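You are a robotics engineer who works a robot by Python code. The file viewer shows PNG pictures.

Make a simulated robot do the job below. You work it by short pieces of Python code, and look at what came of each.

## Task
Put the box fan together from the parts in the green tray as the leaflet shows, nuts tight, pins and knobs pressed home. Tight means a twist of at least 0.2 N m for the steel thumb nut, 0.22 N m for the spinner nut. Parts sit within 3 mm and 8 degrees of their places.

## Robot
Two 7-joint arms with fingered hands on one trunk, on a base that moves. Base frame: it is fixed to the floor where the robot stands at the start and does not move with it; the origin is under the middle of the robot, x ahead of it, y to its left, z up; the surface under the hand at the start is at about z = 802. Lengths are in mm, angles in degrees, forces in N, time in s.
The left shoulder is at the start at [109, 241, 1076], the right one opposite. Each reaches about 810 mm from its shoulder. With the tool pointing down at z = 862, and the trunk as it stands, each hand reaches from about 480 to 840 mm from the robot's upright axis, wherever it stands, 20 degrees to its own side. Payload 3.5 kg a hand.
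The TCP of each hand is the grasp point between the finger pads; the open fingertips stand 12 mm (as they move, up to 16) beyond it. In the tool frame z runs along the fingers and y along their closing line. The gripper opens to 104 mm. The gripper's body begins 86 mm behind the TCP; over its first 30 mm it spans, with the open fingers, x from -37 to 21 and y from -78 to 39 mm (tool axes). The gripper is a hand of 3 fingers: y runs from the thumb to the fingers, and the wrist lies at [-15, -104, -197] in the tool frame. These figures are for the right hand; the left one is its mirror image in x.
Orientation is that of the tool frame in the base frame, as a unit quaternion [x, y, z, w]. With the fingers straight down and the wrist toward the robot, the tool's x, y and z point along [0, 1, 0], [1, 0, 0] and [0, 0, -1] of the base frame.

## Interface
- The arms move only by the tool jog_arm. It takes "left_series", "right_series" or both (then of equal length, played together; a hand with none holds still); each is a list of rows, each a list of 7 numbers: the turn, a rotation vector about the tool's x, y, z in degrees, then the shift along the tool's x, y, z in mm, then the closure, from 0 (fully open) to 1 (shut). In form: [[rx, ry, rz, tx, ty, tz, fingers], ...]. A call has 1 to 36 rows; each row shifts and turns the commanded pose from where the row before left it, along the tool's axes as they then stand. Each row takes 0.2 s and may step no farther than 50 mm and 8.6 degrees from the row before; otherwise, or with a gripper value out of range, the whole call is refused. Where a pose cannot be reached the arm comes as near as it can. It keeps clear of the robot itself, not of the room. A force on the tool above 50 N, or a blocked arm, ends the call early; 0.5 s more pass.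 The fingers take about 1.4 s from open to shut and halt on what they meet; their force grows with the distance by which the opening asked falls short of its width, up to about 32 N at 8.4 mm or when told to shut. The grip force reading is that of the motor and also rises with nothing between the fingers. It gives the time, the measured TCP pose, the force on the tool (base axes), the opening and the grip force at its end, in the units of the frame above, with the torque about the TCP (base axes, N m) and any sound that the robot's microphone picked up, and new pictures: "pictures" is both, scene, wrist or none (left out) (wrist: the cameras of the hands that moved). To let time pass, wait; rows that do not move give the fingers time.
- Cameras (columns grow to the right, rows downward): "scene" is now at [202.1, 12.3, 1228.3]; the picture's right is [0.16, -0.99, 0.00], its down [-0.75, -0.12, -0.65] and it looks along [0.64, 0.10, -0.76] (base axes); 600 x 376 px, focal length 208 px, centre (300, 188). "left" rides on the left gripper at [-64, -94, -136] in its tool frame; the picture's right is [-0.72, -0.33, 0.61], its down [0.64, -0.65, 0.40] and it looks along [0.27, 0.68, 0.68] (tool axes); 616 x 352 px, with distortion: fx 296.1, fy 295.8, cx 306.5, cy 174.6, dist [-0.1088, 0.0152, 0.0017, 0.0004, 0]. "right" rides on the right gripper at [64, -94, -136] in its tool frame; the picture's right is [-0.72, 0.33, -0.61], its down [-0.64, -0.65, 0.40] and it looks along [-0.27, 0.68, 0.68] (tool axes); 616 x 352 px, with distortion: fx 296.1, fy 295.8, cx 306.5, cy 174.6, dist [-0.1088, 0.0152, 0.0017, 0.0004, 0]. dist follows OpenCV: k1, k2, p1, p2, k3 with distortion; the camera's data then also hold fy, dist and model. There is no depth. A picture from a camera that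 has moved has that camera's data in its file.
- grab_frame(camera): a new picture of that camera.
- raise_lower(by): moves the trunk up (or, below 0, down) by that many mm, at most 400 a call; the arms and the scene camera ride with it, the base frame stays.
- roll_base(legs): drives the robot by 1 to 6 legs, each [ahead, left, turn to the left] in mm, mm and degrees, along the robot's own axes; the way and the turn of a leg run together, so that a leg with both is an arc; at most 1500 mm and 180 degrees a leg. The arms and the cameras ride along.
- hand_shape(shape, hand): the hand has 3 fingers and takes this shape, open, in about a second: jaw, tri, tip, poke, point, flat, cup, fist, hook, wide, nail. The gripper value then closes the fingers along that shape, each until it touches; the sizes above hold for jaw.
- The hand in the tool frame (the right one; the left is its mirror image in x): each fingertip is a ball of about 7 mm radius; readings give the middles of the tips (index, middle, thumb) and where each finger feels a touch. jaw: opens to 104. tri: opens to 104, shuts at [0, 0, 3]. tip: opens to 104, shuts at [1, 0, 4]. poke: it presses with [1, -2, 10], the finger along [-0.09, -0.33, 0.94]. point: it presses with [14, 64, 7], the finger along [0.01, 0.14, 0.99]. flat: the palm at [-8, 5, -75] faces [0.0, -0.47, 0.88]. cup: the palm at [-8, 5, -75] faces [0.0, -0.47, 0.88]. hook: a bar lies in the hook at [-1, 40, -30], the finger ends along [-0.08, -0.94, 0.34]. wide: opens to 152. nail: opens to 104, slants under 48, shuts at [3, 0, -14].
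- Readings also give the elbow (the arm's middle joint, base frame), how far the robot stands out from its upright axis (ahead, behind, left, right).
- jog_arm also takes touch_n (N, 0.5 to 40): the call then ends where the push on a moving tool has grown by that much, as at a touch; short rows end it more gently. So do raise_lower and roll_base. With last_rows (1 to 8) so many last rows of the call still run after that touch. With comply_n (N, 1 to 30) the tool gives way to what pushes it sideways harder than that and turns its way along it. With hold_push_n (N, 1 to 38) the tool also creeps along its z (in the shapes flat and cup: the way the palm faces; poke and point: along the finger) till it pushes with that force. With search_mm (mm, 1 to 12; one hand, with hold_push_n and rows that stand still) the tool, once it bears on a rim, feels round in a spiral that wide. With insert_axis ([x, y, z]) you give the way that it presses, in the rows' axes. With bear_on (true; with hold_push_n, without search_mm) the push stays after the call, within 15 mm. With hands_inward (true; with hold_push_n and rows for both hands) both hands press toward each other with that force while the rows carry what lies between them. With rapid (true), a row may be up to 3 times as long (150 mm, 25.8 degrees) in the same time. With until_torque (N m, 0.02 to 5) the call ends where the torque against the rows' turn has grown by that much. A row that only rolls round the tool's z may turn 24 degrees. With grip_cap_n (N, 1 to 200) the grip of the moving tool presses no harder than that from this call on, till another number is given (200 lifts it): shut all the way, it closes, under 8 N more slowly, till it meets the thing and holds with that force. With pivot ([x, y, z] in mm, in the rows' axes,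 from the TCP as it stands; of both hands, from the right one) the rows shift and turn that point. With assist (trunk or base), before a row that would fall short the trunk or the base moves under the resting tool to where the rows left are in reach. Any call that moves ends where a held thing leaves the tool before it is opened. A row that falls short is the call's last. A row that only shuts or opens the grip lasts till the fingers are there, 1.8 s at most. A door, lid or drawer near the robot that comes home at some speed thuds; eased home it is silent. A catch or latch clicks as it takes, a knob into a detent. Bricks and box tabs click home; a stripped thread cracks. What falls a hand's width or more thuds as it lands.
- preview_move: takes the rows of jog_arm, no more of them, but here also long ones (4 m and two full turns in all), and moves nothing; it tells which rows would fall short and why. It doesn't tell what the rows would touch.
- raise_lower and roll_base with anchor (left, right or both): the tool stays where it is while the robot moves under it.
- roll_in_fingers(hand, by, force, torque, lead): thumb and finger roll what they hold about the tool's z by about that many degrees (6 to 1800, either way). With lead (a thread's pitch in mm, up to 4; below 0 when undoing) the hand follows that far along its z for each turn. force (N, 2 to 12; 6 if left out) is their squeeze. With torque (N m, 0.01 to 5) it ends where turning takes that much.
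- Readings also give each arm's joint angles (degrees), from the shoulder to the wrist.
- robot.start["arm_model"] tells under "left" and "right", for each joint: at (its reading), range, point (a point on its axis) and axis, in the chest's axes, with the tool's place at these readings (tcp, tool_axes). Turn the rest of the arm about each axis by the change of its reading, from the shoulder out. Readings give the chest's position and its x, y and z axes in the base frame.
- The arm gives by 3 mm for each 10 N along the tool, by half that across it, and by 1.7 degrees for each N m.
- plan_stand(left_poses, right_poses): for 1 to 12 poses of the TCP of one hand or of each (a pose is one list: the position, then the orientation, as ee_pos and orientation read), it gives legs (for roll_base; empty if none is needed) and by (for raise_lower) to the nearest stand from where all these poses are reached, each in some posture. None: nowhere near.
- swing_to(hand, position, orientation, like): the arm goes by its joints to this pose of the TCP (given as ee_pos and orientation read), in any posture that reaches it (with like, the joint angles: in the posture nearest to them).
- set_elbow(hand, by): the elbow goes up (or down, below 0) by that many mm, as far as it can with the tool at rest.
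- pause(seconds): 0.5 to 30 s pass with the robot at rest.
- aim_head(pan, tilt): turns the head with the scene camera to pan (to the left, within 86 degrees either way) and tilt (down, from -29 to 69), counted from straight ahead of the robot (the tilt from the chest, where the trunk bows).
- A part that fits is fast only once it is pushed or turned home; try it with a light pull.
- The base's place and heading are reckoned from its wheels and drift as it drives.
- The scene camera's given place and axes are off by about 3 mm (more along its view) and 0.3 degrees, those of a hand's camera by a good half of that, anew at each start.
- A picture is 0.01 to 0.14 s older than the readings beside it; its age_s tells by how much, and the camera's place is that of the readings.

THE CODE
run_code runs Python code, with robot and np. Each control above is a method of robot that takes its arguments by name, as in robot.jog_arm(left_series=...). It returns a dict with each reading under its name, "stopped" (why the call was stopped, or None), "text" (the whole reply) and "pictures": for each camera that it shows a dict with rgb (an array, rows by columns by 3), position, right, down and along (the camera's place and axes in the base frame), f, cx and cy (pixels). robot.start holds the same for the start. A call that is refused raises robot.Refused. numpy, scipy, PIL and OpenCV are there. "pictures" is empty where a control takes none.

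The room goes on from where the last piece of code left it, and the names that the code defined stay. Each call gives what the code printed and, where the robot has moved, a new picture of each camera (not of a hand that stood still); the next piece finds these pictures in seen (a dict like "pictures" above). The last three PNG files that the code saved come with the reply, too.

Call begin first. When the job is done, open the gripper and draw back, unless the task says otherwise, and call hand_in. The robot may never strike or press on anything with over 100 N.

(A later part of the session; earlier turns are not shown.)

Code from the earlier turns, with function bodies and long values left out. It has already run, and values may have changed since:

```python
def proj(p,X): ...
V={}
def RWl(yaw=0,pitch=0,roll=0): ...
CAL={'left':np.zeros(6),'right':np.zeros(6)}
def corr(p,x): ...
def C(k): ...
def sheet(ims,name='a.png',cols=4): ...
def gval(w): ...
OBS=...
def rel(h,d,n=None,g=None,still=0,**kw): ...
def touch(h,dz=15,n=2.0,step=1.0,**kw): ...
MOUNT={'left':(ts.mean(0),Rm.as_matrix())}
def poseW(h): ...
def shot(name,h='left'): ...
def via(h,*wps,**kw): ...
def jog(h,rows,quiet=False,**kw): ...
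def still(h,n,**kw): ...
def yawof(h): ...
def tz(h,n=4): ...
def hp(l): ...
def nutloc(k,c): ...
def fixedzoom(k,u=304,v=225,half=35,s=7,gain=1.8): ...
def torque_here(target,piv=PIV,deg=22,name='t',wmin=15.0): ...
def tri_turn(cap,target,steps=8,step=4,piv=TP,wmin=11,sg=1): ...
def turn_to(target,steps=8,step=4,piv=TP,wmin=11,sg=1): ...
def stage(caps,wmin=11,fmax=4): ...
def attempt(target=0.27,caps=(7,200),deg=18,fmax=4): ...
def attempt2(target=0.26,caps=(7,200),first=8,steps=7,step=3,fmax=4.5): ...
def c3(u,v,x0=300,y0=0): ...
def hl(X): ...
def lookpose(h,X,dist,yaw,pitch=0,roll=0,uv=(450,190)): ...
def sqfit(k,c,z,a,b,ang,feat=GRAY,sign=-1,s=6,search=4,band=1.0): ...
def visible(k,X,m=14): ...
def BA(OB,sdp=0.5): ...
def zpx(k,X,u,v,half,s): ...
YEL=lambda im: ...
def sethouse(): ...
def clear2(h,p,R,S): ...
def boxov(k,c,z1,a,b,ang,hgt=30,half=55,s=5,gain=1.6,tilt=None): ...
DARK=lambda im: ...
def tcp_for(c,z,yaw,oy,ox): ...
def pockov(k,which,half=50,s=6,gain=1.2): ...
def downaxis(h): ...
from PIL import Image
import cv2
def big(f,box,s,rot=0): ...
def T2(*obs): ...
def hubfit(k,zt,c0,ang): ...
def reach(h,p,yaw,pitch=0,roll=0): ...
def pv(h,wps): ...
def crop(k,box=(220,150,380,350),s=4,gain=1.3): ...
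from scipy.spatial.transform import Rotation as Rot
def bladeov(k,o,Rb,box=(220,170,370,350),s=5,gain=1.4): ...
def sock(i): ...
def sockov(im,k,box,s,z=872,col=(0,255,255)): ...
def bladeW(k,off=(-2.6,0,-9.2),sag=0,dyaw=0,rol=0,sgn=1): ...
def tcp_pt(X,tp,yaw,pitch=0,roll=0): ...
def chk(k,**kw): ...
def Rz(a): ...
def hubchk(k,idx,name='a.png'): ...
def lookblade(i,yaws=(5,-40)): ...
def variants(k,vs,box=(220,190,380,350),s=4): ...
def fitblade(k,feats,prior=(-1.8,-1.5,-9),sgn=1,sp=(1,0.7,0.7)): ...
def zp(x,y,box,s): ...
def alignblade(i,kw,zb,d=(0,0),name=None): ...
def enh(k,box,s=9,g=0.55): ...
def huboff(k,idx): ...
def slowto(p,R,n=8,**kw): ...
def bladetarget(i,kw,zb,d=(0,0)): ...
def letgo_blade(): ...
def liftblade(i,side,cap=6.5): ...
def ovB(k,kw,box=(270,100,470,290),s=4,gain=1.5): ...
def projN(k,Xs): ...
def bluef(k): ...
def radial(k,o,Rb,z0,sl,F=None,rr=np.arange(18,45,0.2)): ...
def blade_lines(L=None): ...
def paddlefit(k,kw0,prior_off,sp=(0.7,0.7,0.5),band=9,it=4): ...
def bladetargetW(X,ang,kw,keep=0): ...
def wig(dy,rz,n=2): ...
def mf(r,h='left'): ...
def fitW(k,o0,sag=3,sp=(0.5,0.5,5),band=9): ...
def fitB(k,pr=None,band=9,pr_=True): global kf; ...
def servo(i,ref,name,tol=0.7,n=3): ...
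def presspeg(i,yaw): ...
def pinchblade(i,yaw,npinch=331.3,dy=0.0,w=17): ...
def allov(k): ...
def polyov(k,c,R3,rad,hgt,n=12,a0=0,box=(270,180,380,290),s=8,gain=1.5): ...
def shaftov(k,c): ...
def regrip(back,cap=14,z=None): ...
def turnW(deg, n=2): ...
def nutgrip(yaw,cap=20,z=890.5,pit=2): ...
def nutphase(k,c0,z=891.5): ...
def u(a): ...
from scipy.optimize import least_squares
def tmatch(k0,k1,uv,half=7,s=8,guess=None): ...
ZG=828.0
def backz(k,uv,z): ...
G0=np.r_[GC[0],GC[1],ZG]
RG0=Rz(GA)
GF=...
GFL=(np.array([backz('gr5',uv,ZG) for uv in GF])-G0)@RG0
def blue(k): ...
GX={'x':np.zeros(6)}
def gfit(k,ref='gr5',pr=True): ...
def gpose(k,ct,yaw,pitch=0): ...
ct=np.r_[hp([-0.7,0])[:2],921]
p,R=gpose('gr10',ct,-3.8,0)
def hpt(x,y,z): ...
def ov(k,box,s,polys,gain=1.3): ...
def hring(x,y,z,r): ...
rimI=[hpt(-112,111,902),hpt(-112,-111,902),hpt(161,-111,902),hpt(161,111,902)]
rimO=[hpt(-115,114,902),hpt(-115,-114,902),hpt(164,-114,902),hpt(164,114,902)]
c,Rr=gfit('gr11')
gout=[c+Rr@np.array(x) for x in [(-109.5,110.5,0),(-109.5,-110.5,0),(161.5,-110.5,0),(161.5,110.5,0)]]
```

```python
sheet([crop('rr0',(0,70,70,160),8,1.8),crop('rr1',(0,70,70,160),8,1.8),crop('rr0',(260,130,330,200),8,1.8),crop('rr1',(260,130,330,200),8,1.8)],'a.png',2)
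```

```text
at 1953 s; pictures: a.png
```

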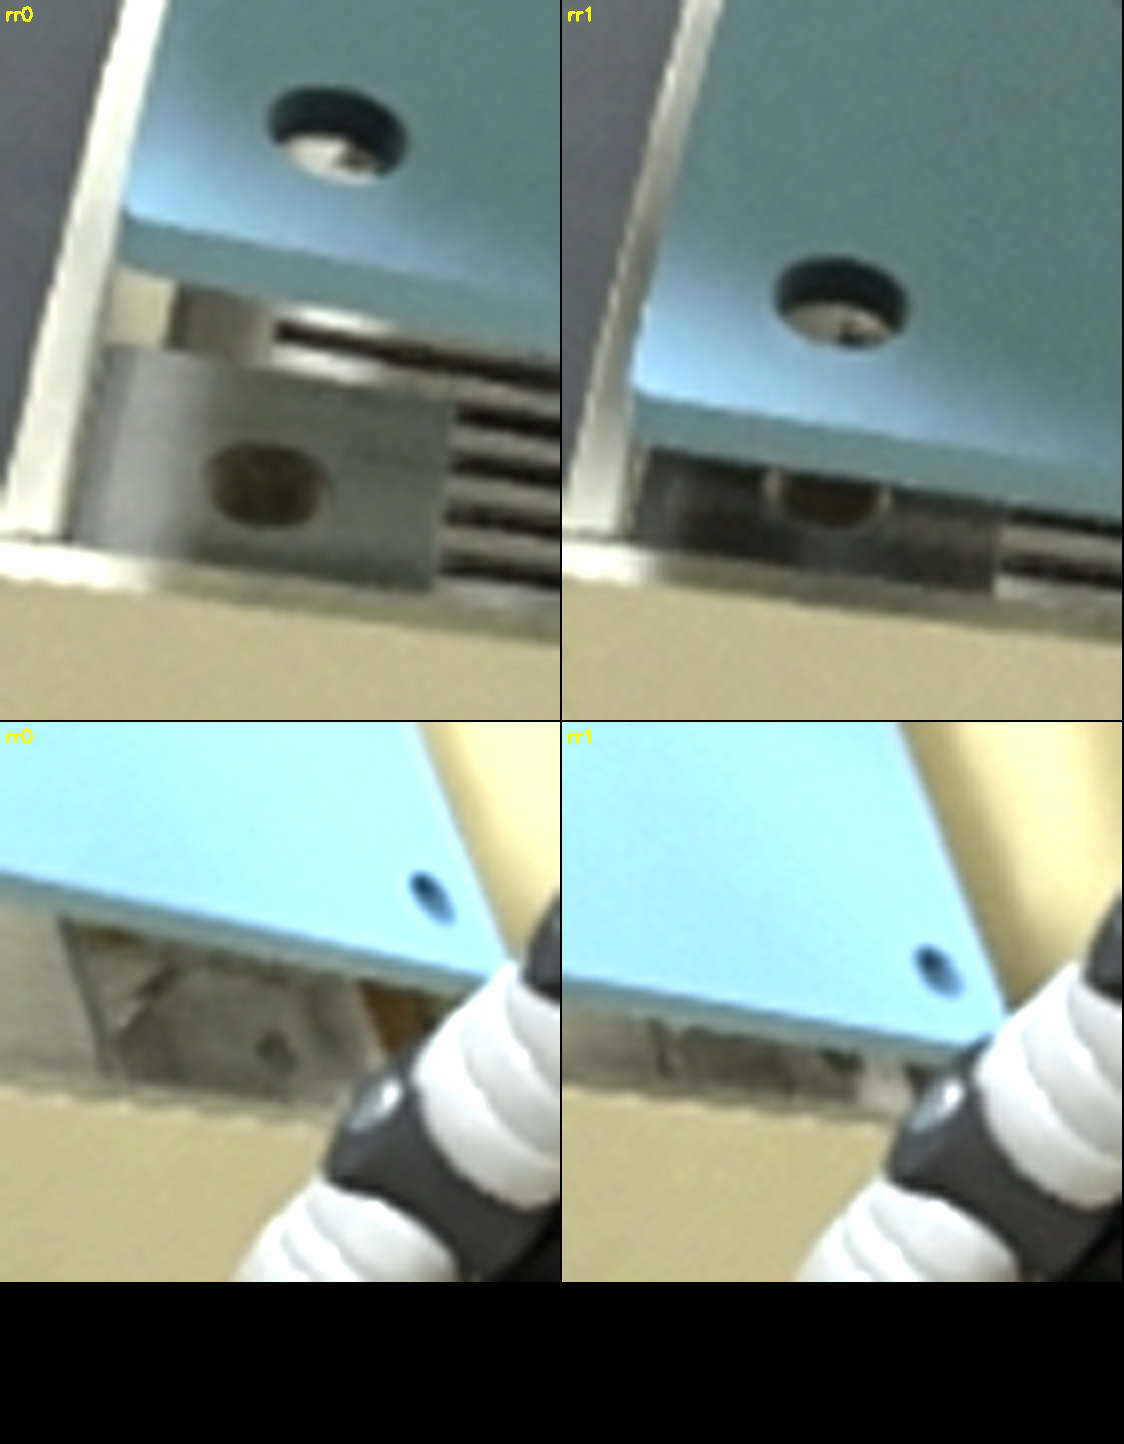

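```python
def bz(p,uv,z):
    f=lambda x: proj(p,[[x[0],x[1],z]])[0]-np.array(uv,float)
    return least_squares(f,[420,-180]).x
p0=C('rr1')
obs=[((32.9,130.3),hpt(-98.5,-97.7,897.5)),((293.8,170.1),hpt(147.5,-97.7,897.5))]
def fcal(x): 
    q=corr(p0,x); return np.r_[np.concatenate([proj(q,X)[0]-uv for uv,X in obs])/0.3, x[:3]/2.5, x[3:]/0.3]
xr=least_squares(fcal,np.zeros(6)).x; print(xr); RC=corr(p0,xr)
print('boss FR',hl(bz(RC,(32.9,130.3),897.5)),'BR',hl(bz(RC,(293.8,170.1),897.5)),'corner',hl(bz(RC,(6.8,137.1),902)))
for z in (919,920,921,922):
    print(z,'FR',hl(bz(RC,(34.6,107.3),z)),'cor',hl(bz(RC,(8.8,118.1),z)),'BR',hl(bz(RC,(306.7,160.8),z)))
```

```text
[ 0.64 -1.62 -2.9  -0.05  0.01  0.2 ]
boss FR [-98.48 -97.74] BR [147.45 -97.62] corner [-111.62 -109.49]
919 FR [-99.61 -96.19] cor [-111.44 -108.08] BR [149.33 -97.77]
920 FR [-99.61 -97.06] cor [-111.37 -108.89] BR [147.96 -98.64]
921 FR [-99.61 -97.94] cor [-111.31 -109.7 ] BR [146.59 -99.51]
922 FR [-99.61 -98.81] cor [-111.24 -110.51] BR [ 145.22 -100.37]
at 1953 s; pictures: none, as the robot has not moved
```

```python
ct=np.r_[hp([-0.2,0.1])[:2],920]
p,R=gpose('gr11',ct,-3.7,0); slowto(p,R,2,touch_n=3)
shot('gr12'); gfit('gr12')
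r=touch('left',22,1.2,0.8)
shot('gr13'); gfit('gr13'); shot('rr2','right')
sheet([crop('rr2',(0,0,340,240),4,1.3)],'a.png',1)
```

```text
gr11 shift [-0.28  0.36 -0.66  0.88  0.77 -0.58] c [425.01 -88.59 921.43] ypr [-3.96  0.16  0.17] res [0.2 0.3 1.7 0.4 1.1 0.2 0.2 0.2 0.  0.6 0.3 0.2] n 11.0
L [426.6 -89.6 931. ] yaw 11.7 z [ 0.03 -0.02] Fm [-0.  -0.2 -1.1] T [0.02 0.02 0.03] w 28.2 gf 17.9
    left_touch: [[-7.4, 16.5, 3.4], [9.0, 18.2, 3.7], [1.3, -19.2, 2.0]]
gr12 shift [-0.33  0.32 -0.88  0.83  0.77 -0.62] c [425.43 -88.79 920.05] ypr [-4.   -0.52 -0.3 ] res [0.3 0.2 1.6 0.2 1.1 0.2 0.1 0.3 0.  0.4 0.4 0.2] n 11.0
L [426.9 -89.6 925.3] yaw 11.7 z [ 0.03 -0.01] F [ 0.5 -0.4  1.1] T [ 0.01 -0.07  0.04] w 28.1 gf 18.0 STOP stopped in row 10 (left hand): the force on the tool changed by as much as 
    left_touch: [[-6.9, 16.8, 3.9], [8.0, 18.1, 4.0], [0.8, -19.3, 3.0]]
gr13 shift [-0.15  0.23 -0.53  0.16 -0.37 -1.46] c [426.24 -88.64 914.83] ypr [-4.92 -1.81 -0.7 ] res [0.2 0.5 1.6 0.1 0.4 0.4 0.3 0.1 4.2 0.4 0.3 0.3] n 12.0
at 1957 s; pictures: scene, left, a.png
```

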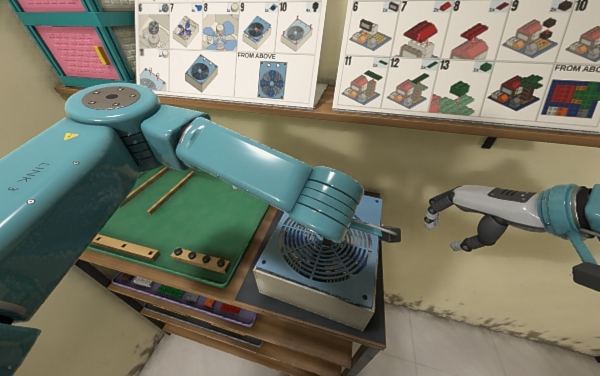

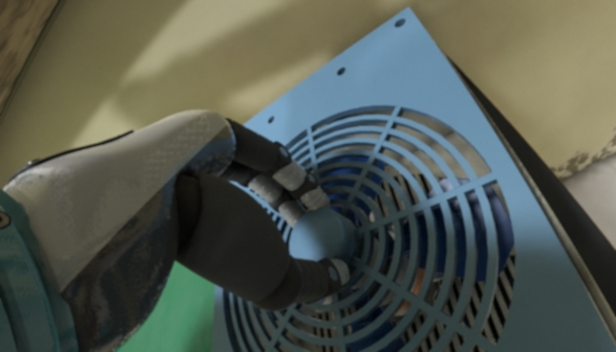

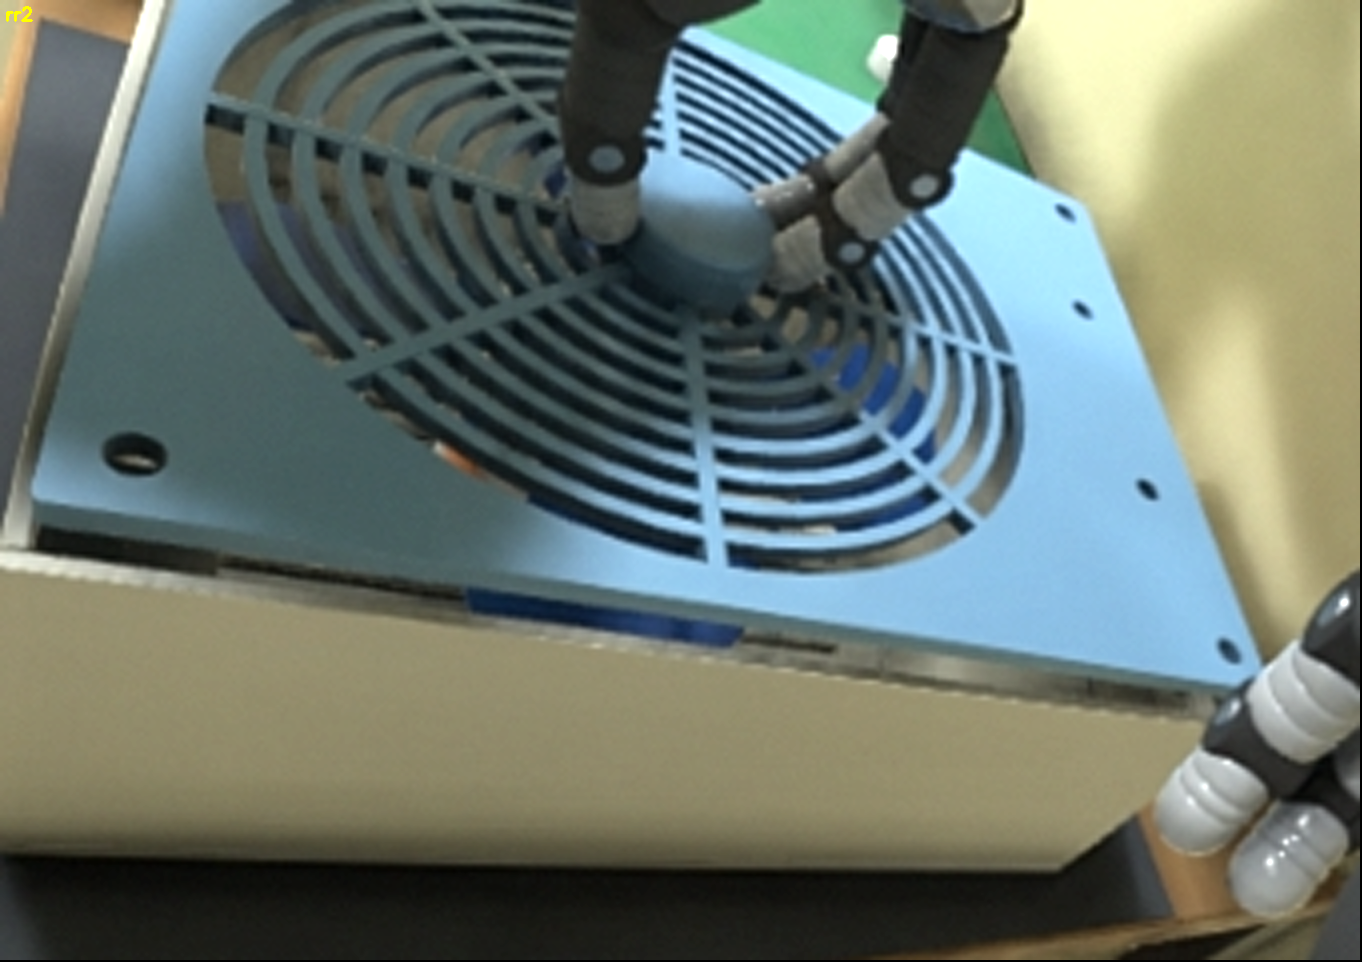

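```python
def yawstep(d):
    p,R=poseW('left'); rv=R.T@np.array([0,0,d])
    return jog('left',[[*(rv/2),0,0,0,1]]*2+[[0,0,0,0,0,0,1]]*3,quiet=True)
for i in range(5):
    r=yawstep(0.45); shot('gt'); c,Rr=gfit('gt',pr=False); eul=Rot.from_matrix(Rr).as_euler('ZYX',degrees=True)
    print(hl(c[:2]),c[2],eul,yawof('left'),tz('left',2))
    if eul[1]>-1.0 or eul[0]>-3.2: break
shot('rr3','right')
sheet([crop('rr3',(0,0,340,240),4,1.3)],'a.png',1)
```

```text
[ 0.3  -0.07] 914.580472201814 [-3.94 -0.2  -0.39] 12.308946731229636 [-0.02  0.05  0.   -0.77  0.39 -1.5 ]
at 1959 s; pictures: scene, a.png
```

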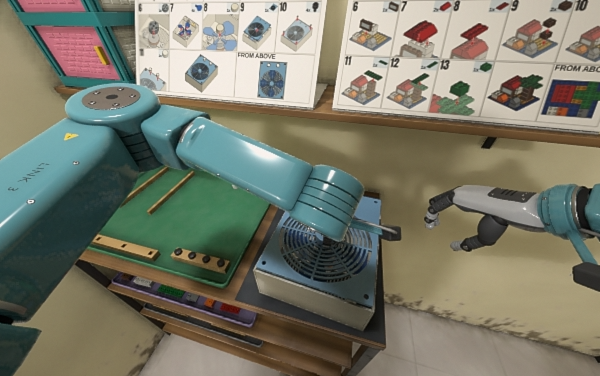

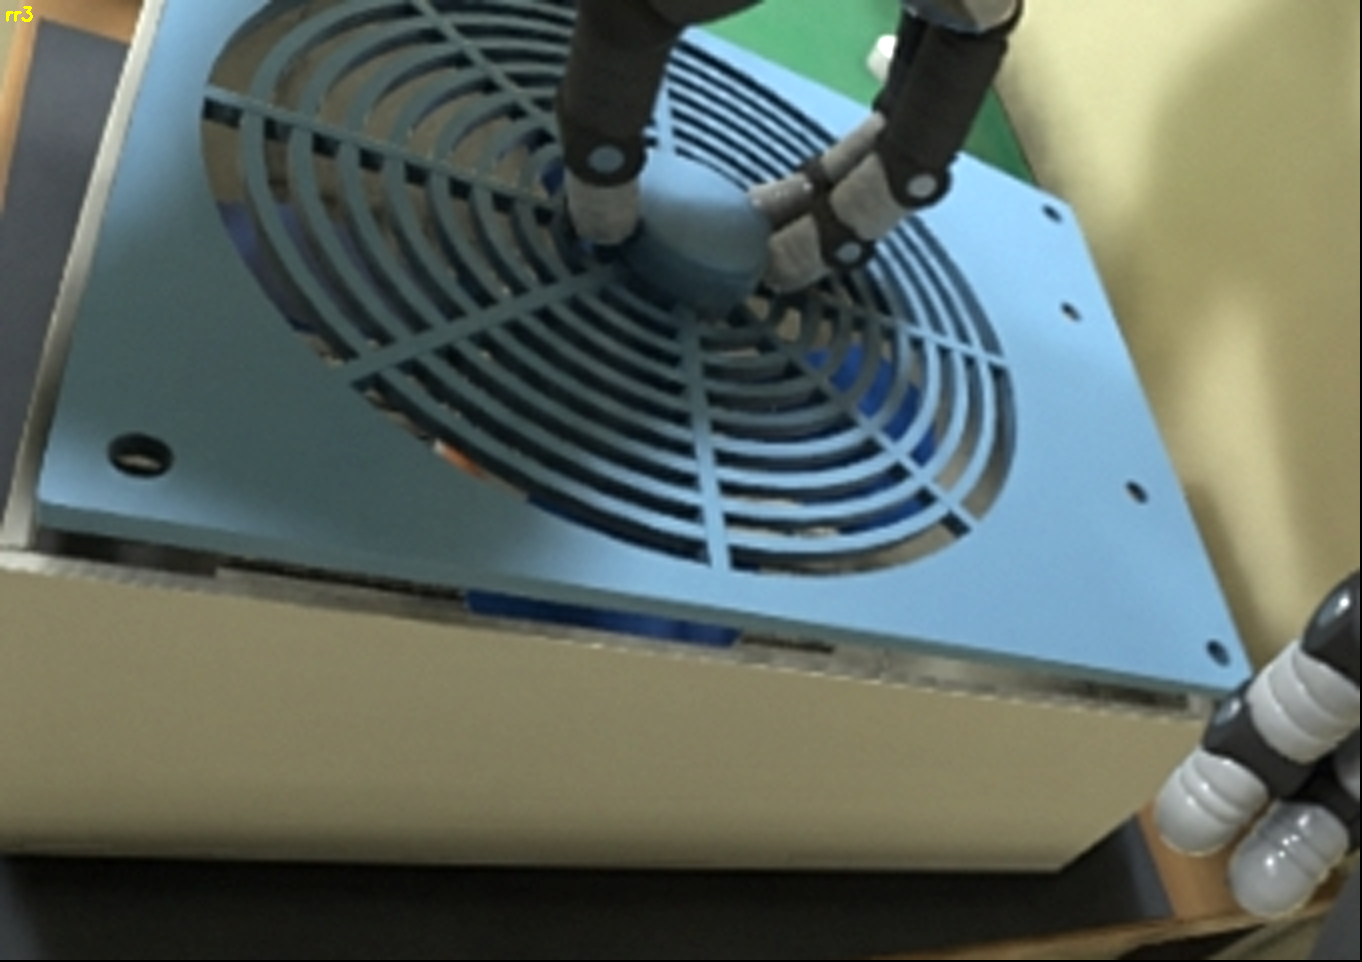

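```python
r=touch('left',16,2.0,0.8)
shot('gr14'); c,Rr=gfit('gr14'); print(hl(c[:2])); shot('rr4','right')
sheet([crop('rr4',(0,0,340,240),4,1.3)],'a.png',1)
```

```text
L [427.  -89.1 916.1] yaw 12.3 z [ 0.02 -0.01] F [ 1.1 -0.1 -1.4] T [-0.03  0.08 -0.02] w 28.1 gf 18.6 STOP stopped in row 17 (left hand): the force on the tool changed by as much as 
    left_touch: [[-7.3, 17.0, 4.0], [8.1, 18.2, 4.5], [0.2, -18.6, 2.4]]
gr14 shift [-0.17  0.12 -1.13  1.05  0.69 -1.06] c [425.77 -88.11 904.43] ypr [-3.88 -0.14  0.06] res [0.7 0.9 0.  0.1 1.  0.1 0.4 0.2 2.  0.2 0.4 0.2] n 11.0
[-0.14  0.38]
at 1963 s; pictures: scene, left, a.png
```

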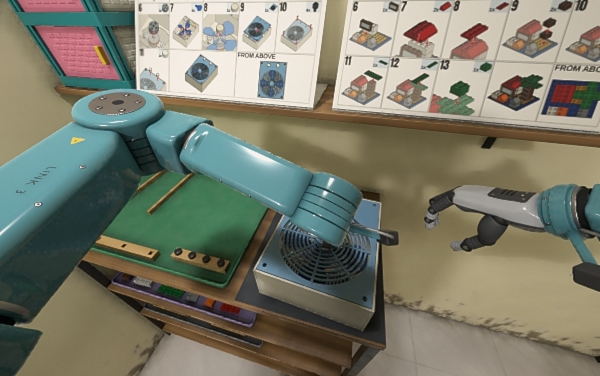

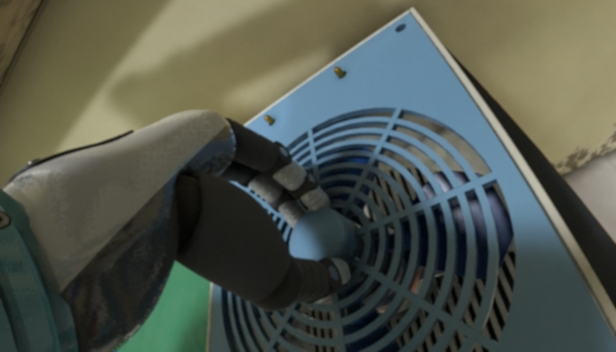

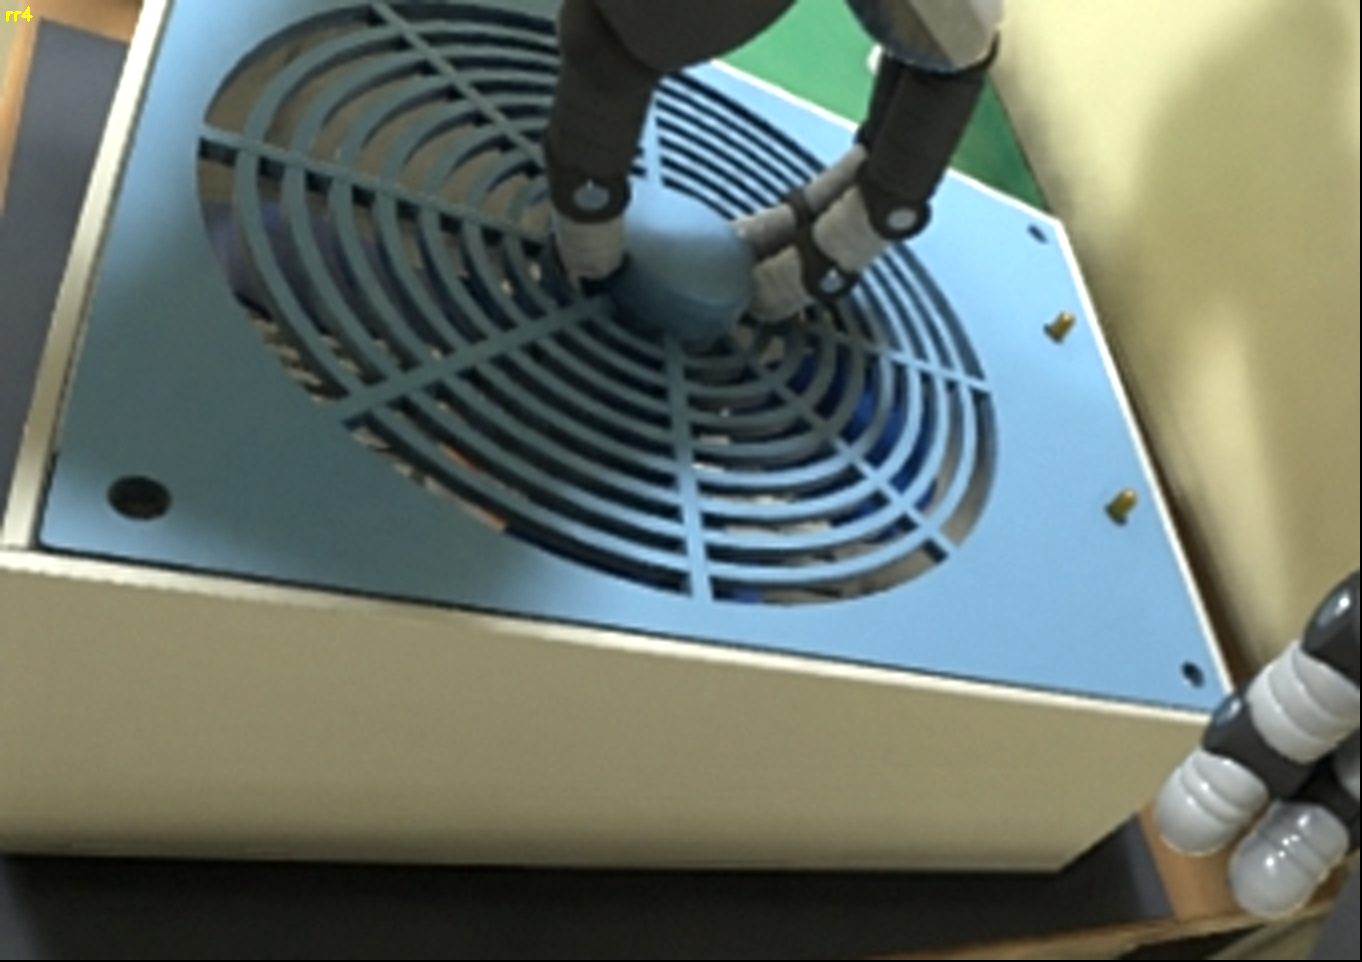

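```python
r=touch('left',6,4.0,0.5)
print(tz('left',4))
shot('gr15'); c,Rr=gfit('gr15'); print(hl(c[:2])); shot('rr5','right')
sheet([crop('rr5',(0,0,340,240),4,1.3)],'a.png',1)
```

```text
L [426.5 -89.4 914.2] yaw 12.1 z [ 0.02 -0.02] F [-0.   0.3  1.1] T [-0.01  0.07 -0.05] w 28.3 gf 18.5 STOP stopped in row 4 (left hand): the force on the tool changed by as much as w
    left_touch: [[-7.5, 17.0, 4.1], [8.2, 18.3, 4.1], [0.6, -18.9, 3.4]]
[ 0.01  0.04 -0.05  0.48 -0.    0.42]
gr15 shift [ 0.01  0.2  -0.89  1.15  0.62 -0.84] c [425.72 -88.29 903.53] ypr [-3.82 -0.14  0.07] res [0.9 0.7 0.  0.1 0.4 0.1 0.8 0.3 1.8 0.3 0.2 0. ] n 11.0
[-0.18  0.2 ]
at 1965 s; pictures: scene, a.png
```

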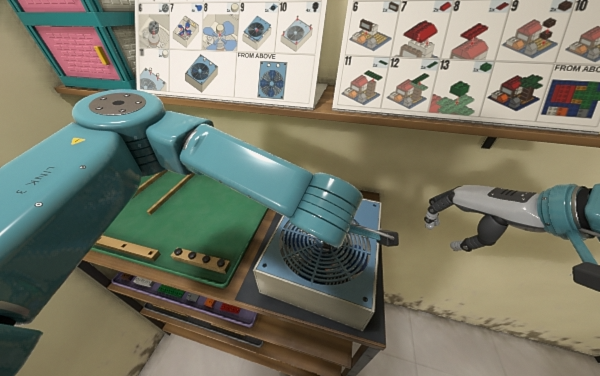

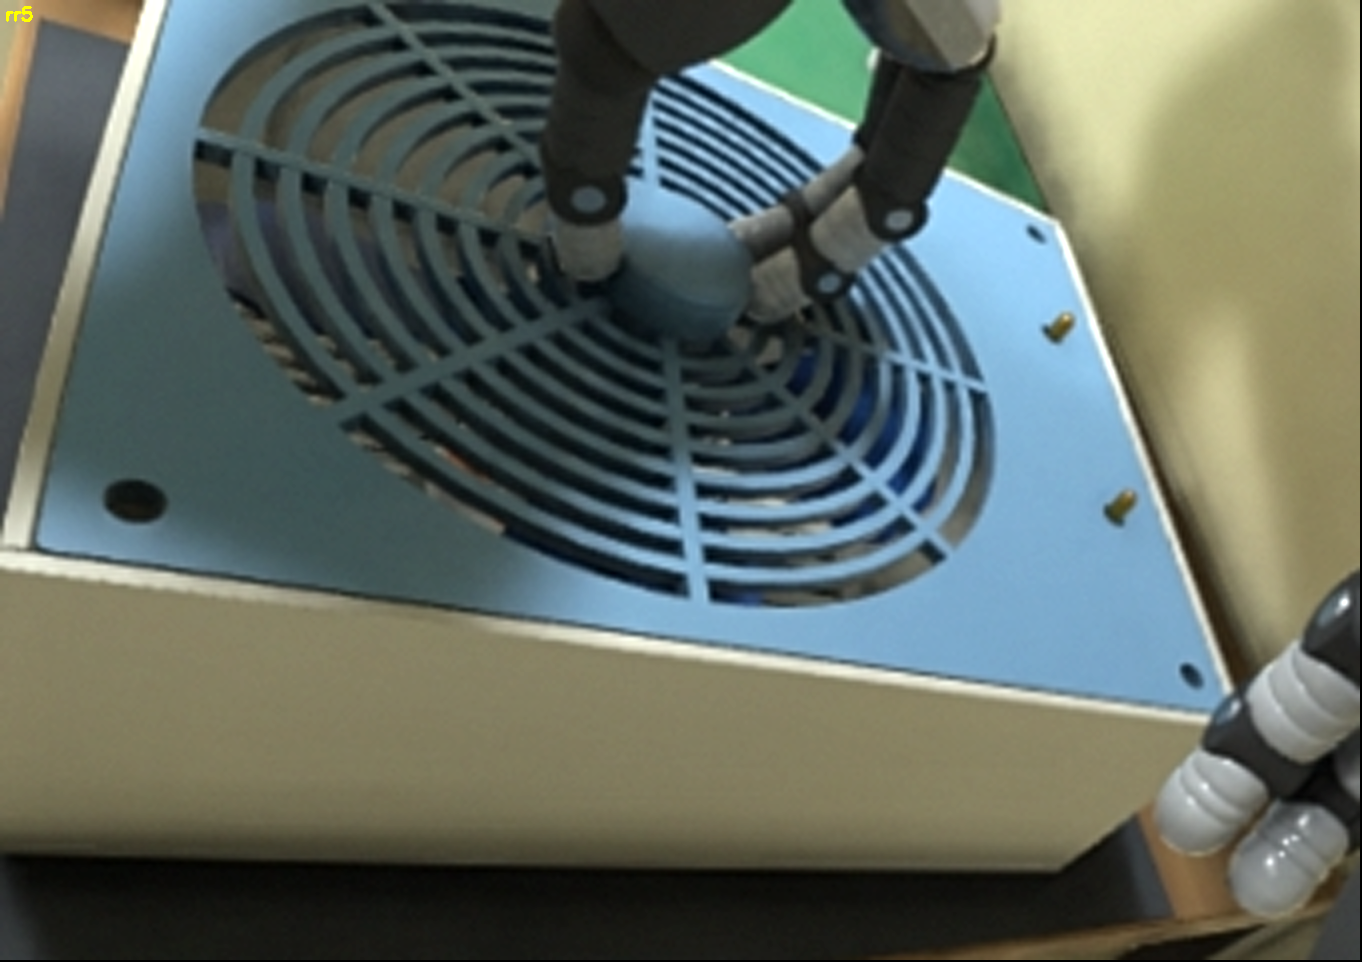

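```python
r=still('left',8,hold_push_n=5)
shot('gr16'); c,Rr=gfit('gr16'); print(hl(c[:2]))
rel('left',[0,0,1.2],n=1,still=2)
jog('left',[[0,0,0,0,0,0,gval(w)] for w in (34,40,46,52)])
rel('left',[0,0,40],n=8,touch_n=4)
shot('gr17'); shot('rr6','right')
sheet([crop('rr6',(0,0,340,240),4,1.3)],'a.png',1)
```

```text
L [426.4 -89.1 914.1] yaw 12.1 z [ 0.02 -0.02] Fm [-0.1  0.3  3.1] T [-0.02  0.05 -0.04] w 28.3 gf 18.1
    left_touch: [[-7.5, 17.4, 3.9], [7.7, 18.3, 3.8], [1.2, -19.2, 3.5]]
gr16 shift [-0.33  0.51 -0.77  1.19  0.79 -0.83] c [425.47 -87.97 903.67] ypr [-3.81 -0.17 -0.02] res [0.9 0.8 0.  0.1 1.  0.1 0.7 0.3 1.8 0.2 0.3 0.1] n 11.0
[-0.46  0.5 ]
L [426.4 -89.1 915.8] yaw 12.1 z [ 0.02 -0.02] Fm [-0.2 -0.   0.3] T [ 0.03 -0.01 -0.06] w 28.3 gf 17.8
    left_touch: [[-6.7, 17.3, 4.3], [7.9, 18.1, 4.3], [1.2, -18.5, 2.3]]
L [426.4 -89.1 915.8] yaw 12.1 z [ 0.02 -0.02] Fm [0.4 0.  1. ] T [-0.    0.03  0.01] w 53.3 gf 0.2
L [426.5 -89.1 955. ] yaw 12.2 z [ 0.02 -0.02] F [-0.2 -0.  -0.8] T [ 0.02 -0.02 -0.03] w 53.3 gf 0.2
at 1972 s; pictures: scene, left, a.png
```

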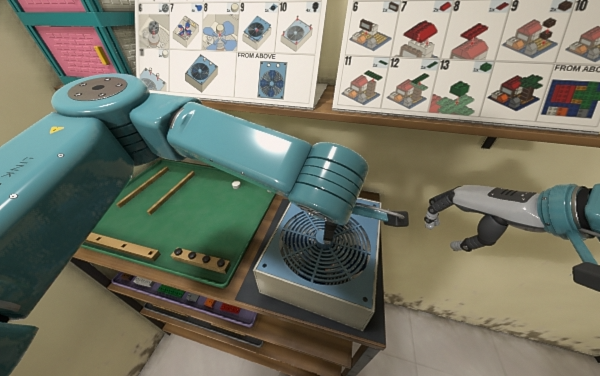

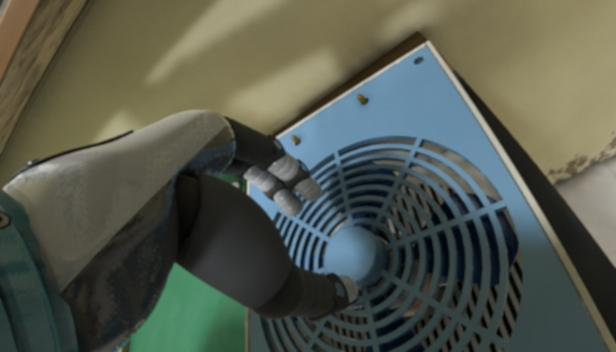

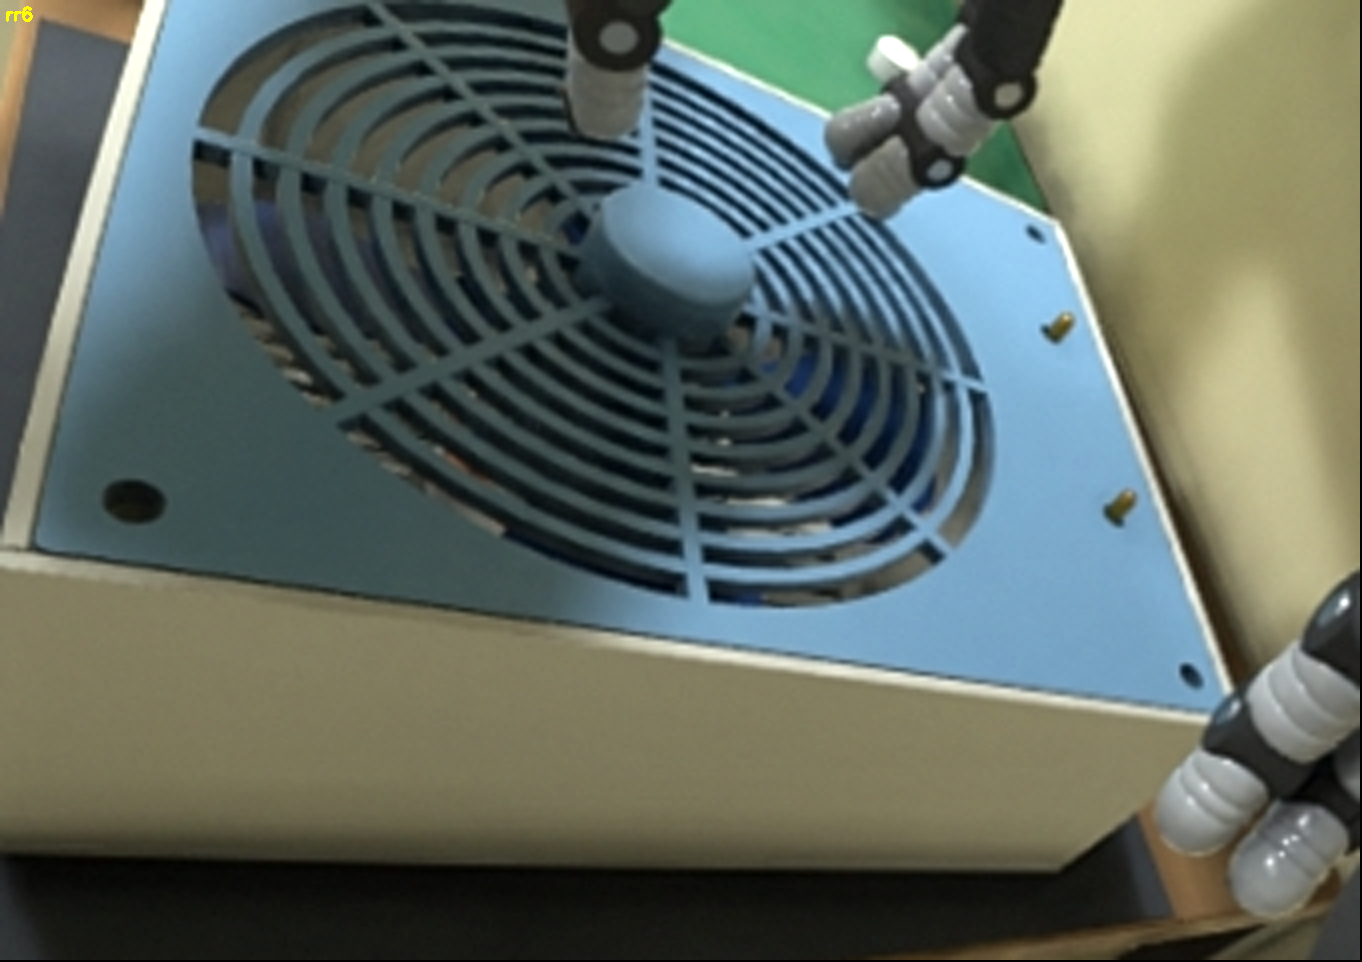

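```python
for k in ['motor','shaft','pock','swb','swy','hubm','bl0','bl1','bl2','bl3','spinm','hP','bossFL','bossFR','bossBL','bossBR']: OBS.pop(k,None)
OBS['grille']=('h',(-116,-115,800),(165,115,902.5)); OBS['gknob']=('c',425.5,-88.2,20.5,916)
OBS['shL']=('h',(134,36,800),(142,44,913)); OBS['shR']=('h',(134,-44,800),(142,-36,913))
OBS['sup1']=('b',(423,409,800),(698,631,824))
ks=['s0','l0','r0','l1','l2','l3','l4','l5','l6','l7','l8','l9']
sheet([crop(k,(0,0,600,352),0.7,1.0) for k in ks],'a.png',3)
```

```text
at 1972 s; pictures: a.png
```

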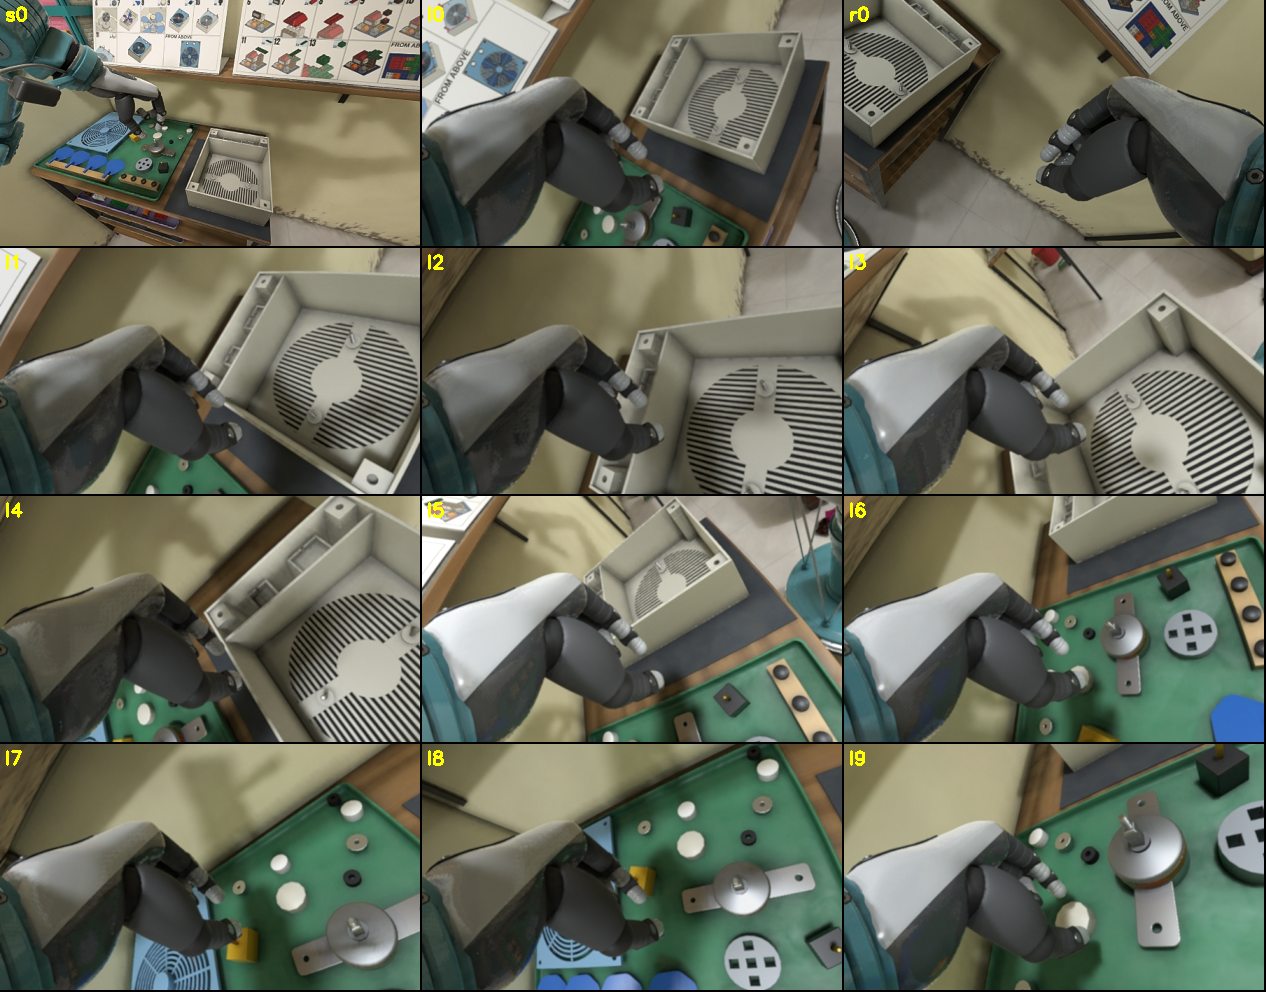

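```python
p=lookpose('left',(349,165,832),175,-20,0,0,(470,200)); print(p)
print(pv('left',[((426,100,975),0,0,0),(p,-20,0,0)]))
via('left',((426,100,975),0,0,0),(p+[0,0,60],-20,0,0),(p,-20,0,0))
shot('pn0')
r=robot.aim_head(pan=40,tilt=5); im=r['pictures']['scene']['rgb']
Image.fromarray(cv2.resize(im[60:300,150:450],None,fx=4,fy=4,interpolation=cv2.INTER_CUBIC)).save('b.png')
sheet([crop('pn0',(308,0,616,352),3,1.3)],'a.png',1)
```

```text
[399.29 227.19 856.71]
every row is in reach
L [399.  228.5 856. ] yaw -20.0 z [-0.  0.] Fm [ 0.1 -0.1 -0.2] T [-0.01 -0.03 -0.02] w 53.3 gf 0.1
at 1978 s; pictures: scene, left, b.png, a.png
```

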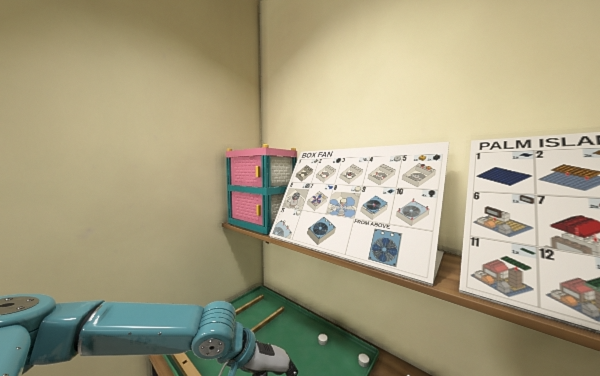

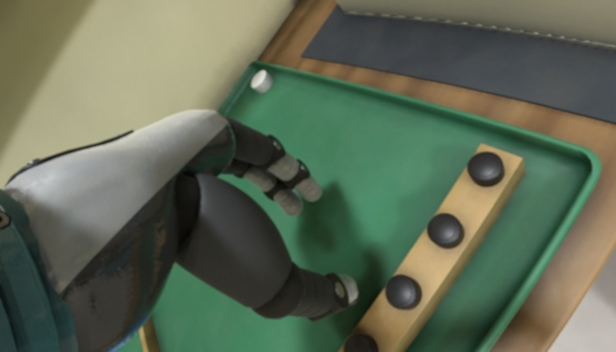

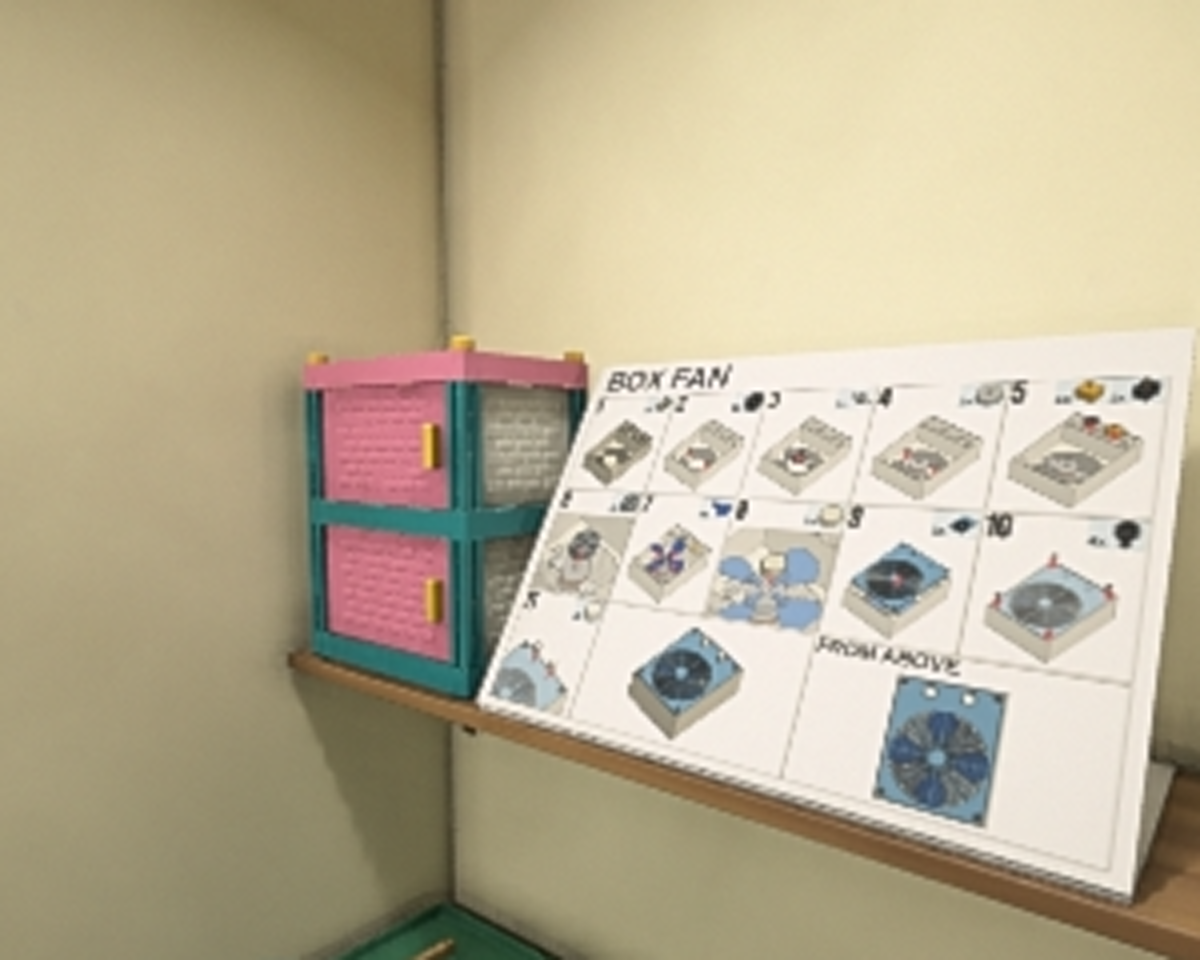

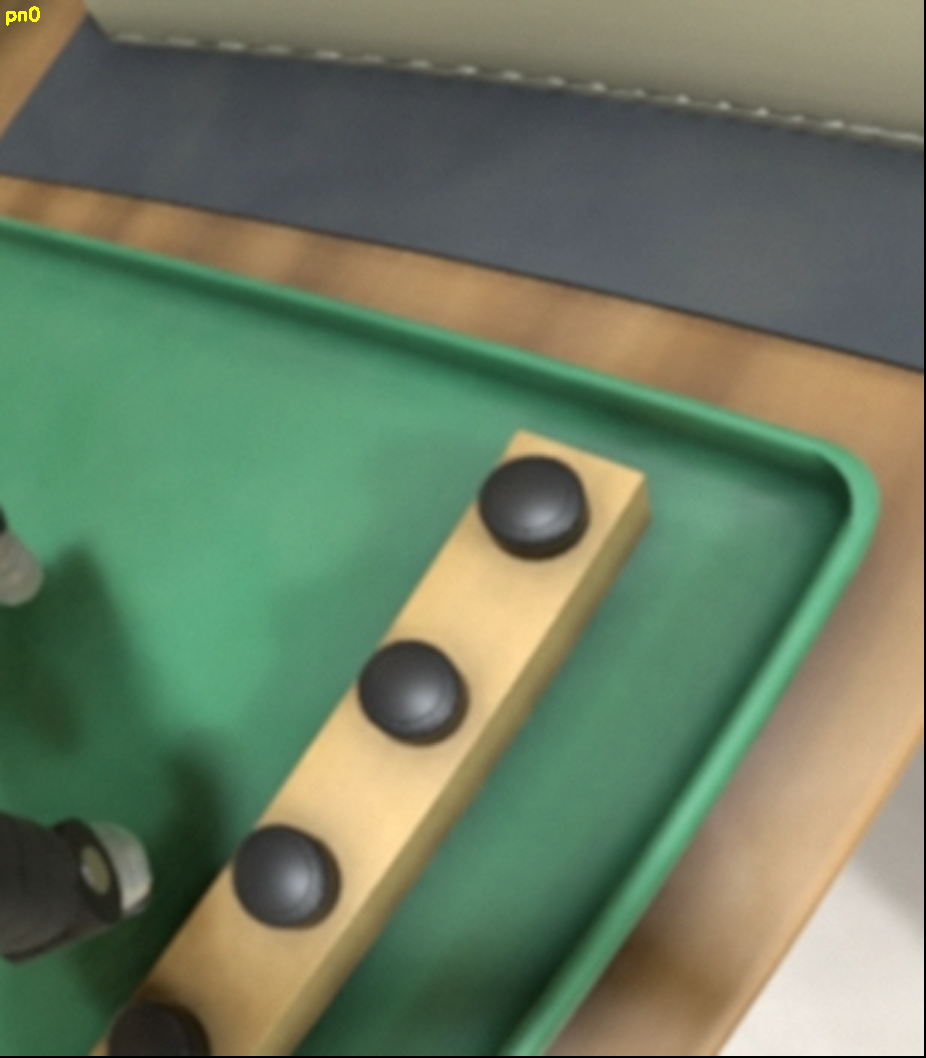

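```python
robot.aim_head(pan=15,tilt=40)
best=[]
for yaw in (-60,-45,-30):
  for pitch in (20,30):
    for uv in ((420,70),(470,120),(380,60)):
        p=lookpose('left',(349,222,832),190,yaw,pitch,0,uv); R=RWl(yaw,pitch,0); cam=p+R@MOUNT['left'][0]
        el=np.degrees(np.arcsin((cam[2]-832)/190))
        print(yaw,pitch,uv,p,cam,round(el))
```

```text
-60 20 (420, 70) [421.72 303.49 813.03] [298.56 388.41 908.57] 24
-60 20 (470, 120) [432.85 286.61 846.88] [309.69 371.54 942.42] 36
-60 20 (380, 60) [406.66 305.42 795.36] [283.49 390.34 890.9 ] 18
-60 30 (420, 70) [423.63 300.18 807.37] [293.2 397.7 878. ] 14
-60 30 (470, 120) [431.66 288.66 844.22] [301.23 386.18 914.85] 26
-60 30 (380, 60) [410.17 299.34 788.38] [279.73 396.85 859.  ] 8
-45 20 (420, 70) [398.15 319.53 813.03] [257.21 369.69 908.57] 24
-45 20 (470, 120) [413.27 306.11 846.88] [272.32 356.26 942.42] 36
-45 20 (380, 60) [383.1  317.5  795.36] [242.15 367.65 890.9 ] 18
-45 30 (420, 70) [400.85 316.84 807.37] [249.63 377.27 878.  ] 14
-45 30 (470, 120) [411.59 307.79 844.22] [260.37 368.22 914.85] 26
-45 30 (380, 60) [388.07 312.53 788.38] [236.84 372.97 859.  ] 8
-30 20 (420, 70) [371.24 328.93 813.03] [222.11 340.9  908.57] 24
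-30 20 (470, 120) [389.31 319.88 846.88] [240.18 331.84 942.42] 36
-30 20 (380, 60) [357.22 323.07 795.36] [208.1  335.04 890.9 ] 18
-30 30 (420, 70) [374.54 327.02 807.37] [212.83 346.26 878.  ] 14
-30 30 (470, 120) [387.26 321.06 844.22] [225.54 340.3  914.85] 26
-30 30 (380, 60) [363.3  319.56 788.38] [201.59 338.79 859.  ] 8
at 1979 s; pictures: scene
```

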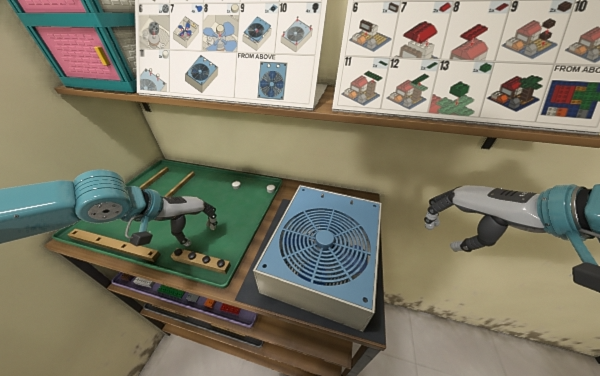

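```python
for yaw,pit in ((-30,30),(-45,30),(-15,30)):
    p=lookpose('left',(349,222,832),190,yaw,pit,0,(470,135)); print(yaw,p,pv('left',[((400,260,890),-20,10,0),(p+[0,0,25],yaw,pit,0),(p,yaw,pit,0)]))
```

```text
-30 [386.46 315.62 850.39] every row is in reach
-45 [409.41 302.74 850.39] every row is in reach
-15 [360.95 322.13 850.39] every row is in reach
at 1979 s; pictures: scene
```

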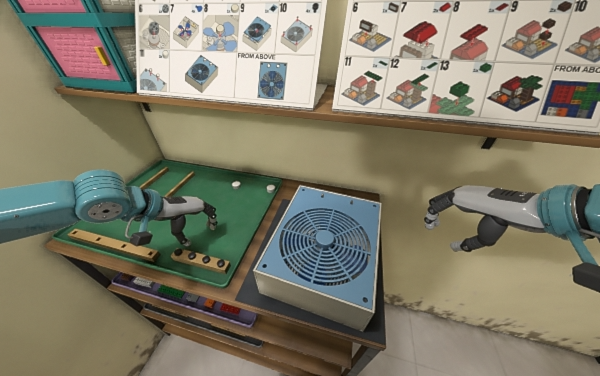

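```python
p=lookpose('left',(349,222,832),190,-45,30,0,(470,135))
via('left',((400,260,890),-20,10,0),(p+[0,0,25],-45,30,0),(p,-45,30,0))
shot('pn1')
sheet([crop('pn1',(400,50,590,250),6,1.5)],'a.png',1)
```

```text
L [408.6 303.2 850. ] yaw -45.1 z [ 0.35 -0.35] Fm [-0.3 -0.2  0.3] T [ 0.02 -0.01  0.03] w 53.3 gf 0.1
at 1983 s; pictures: scene, left, a.png
```

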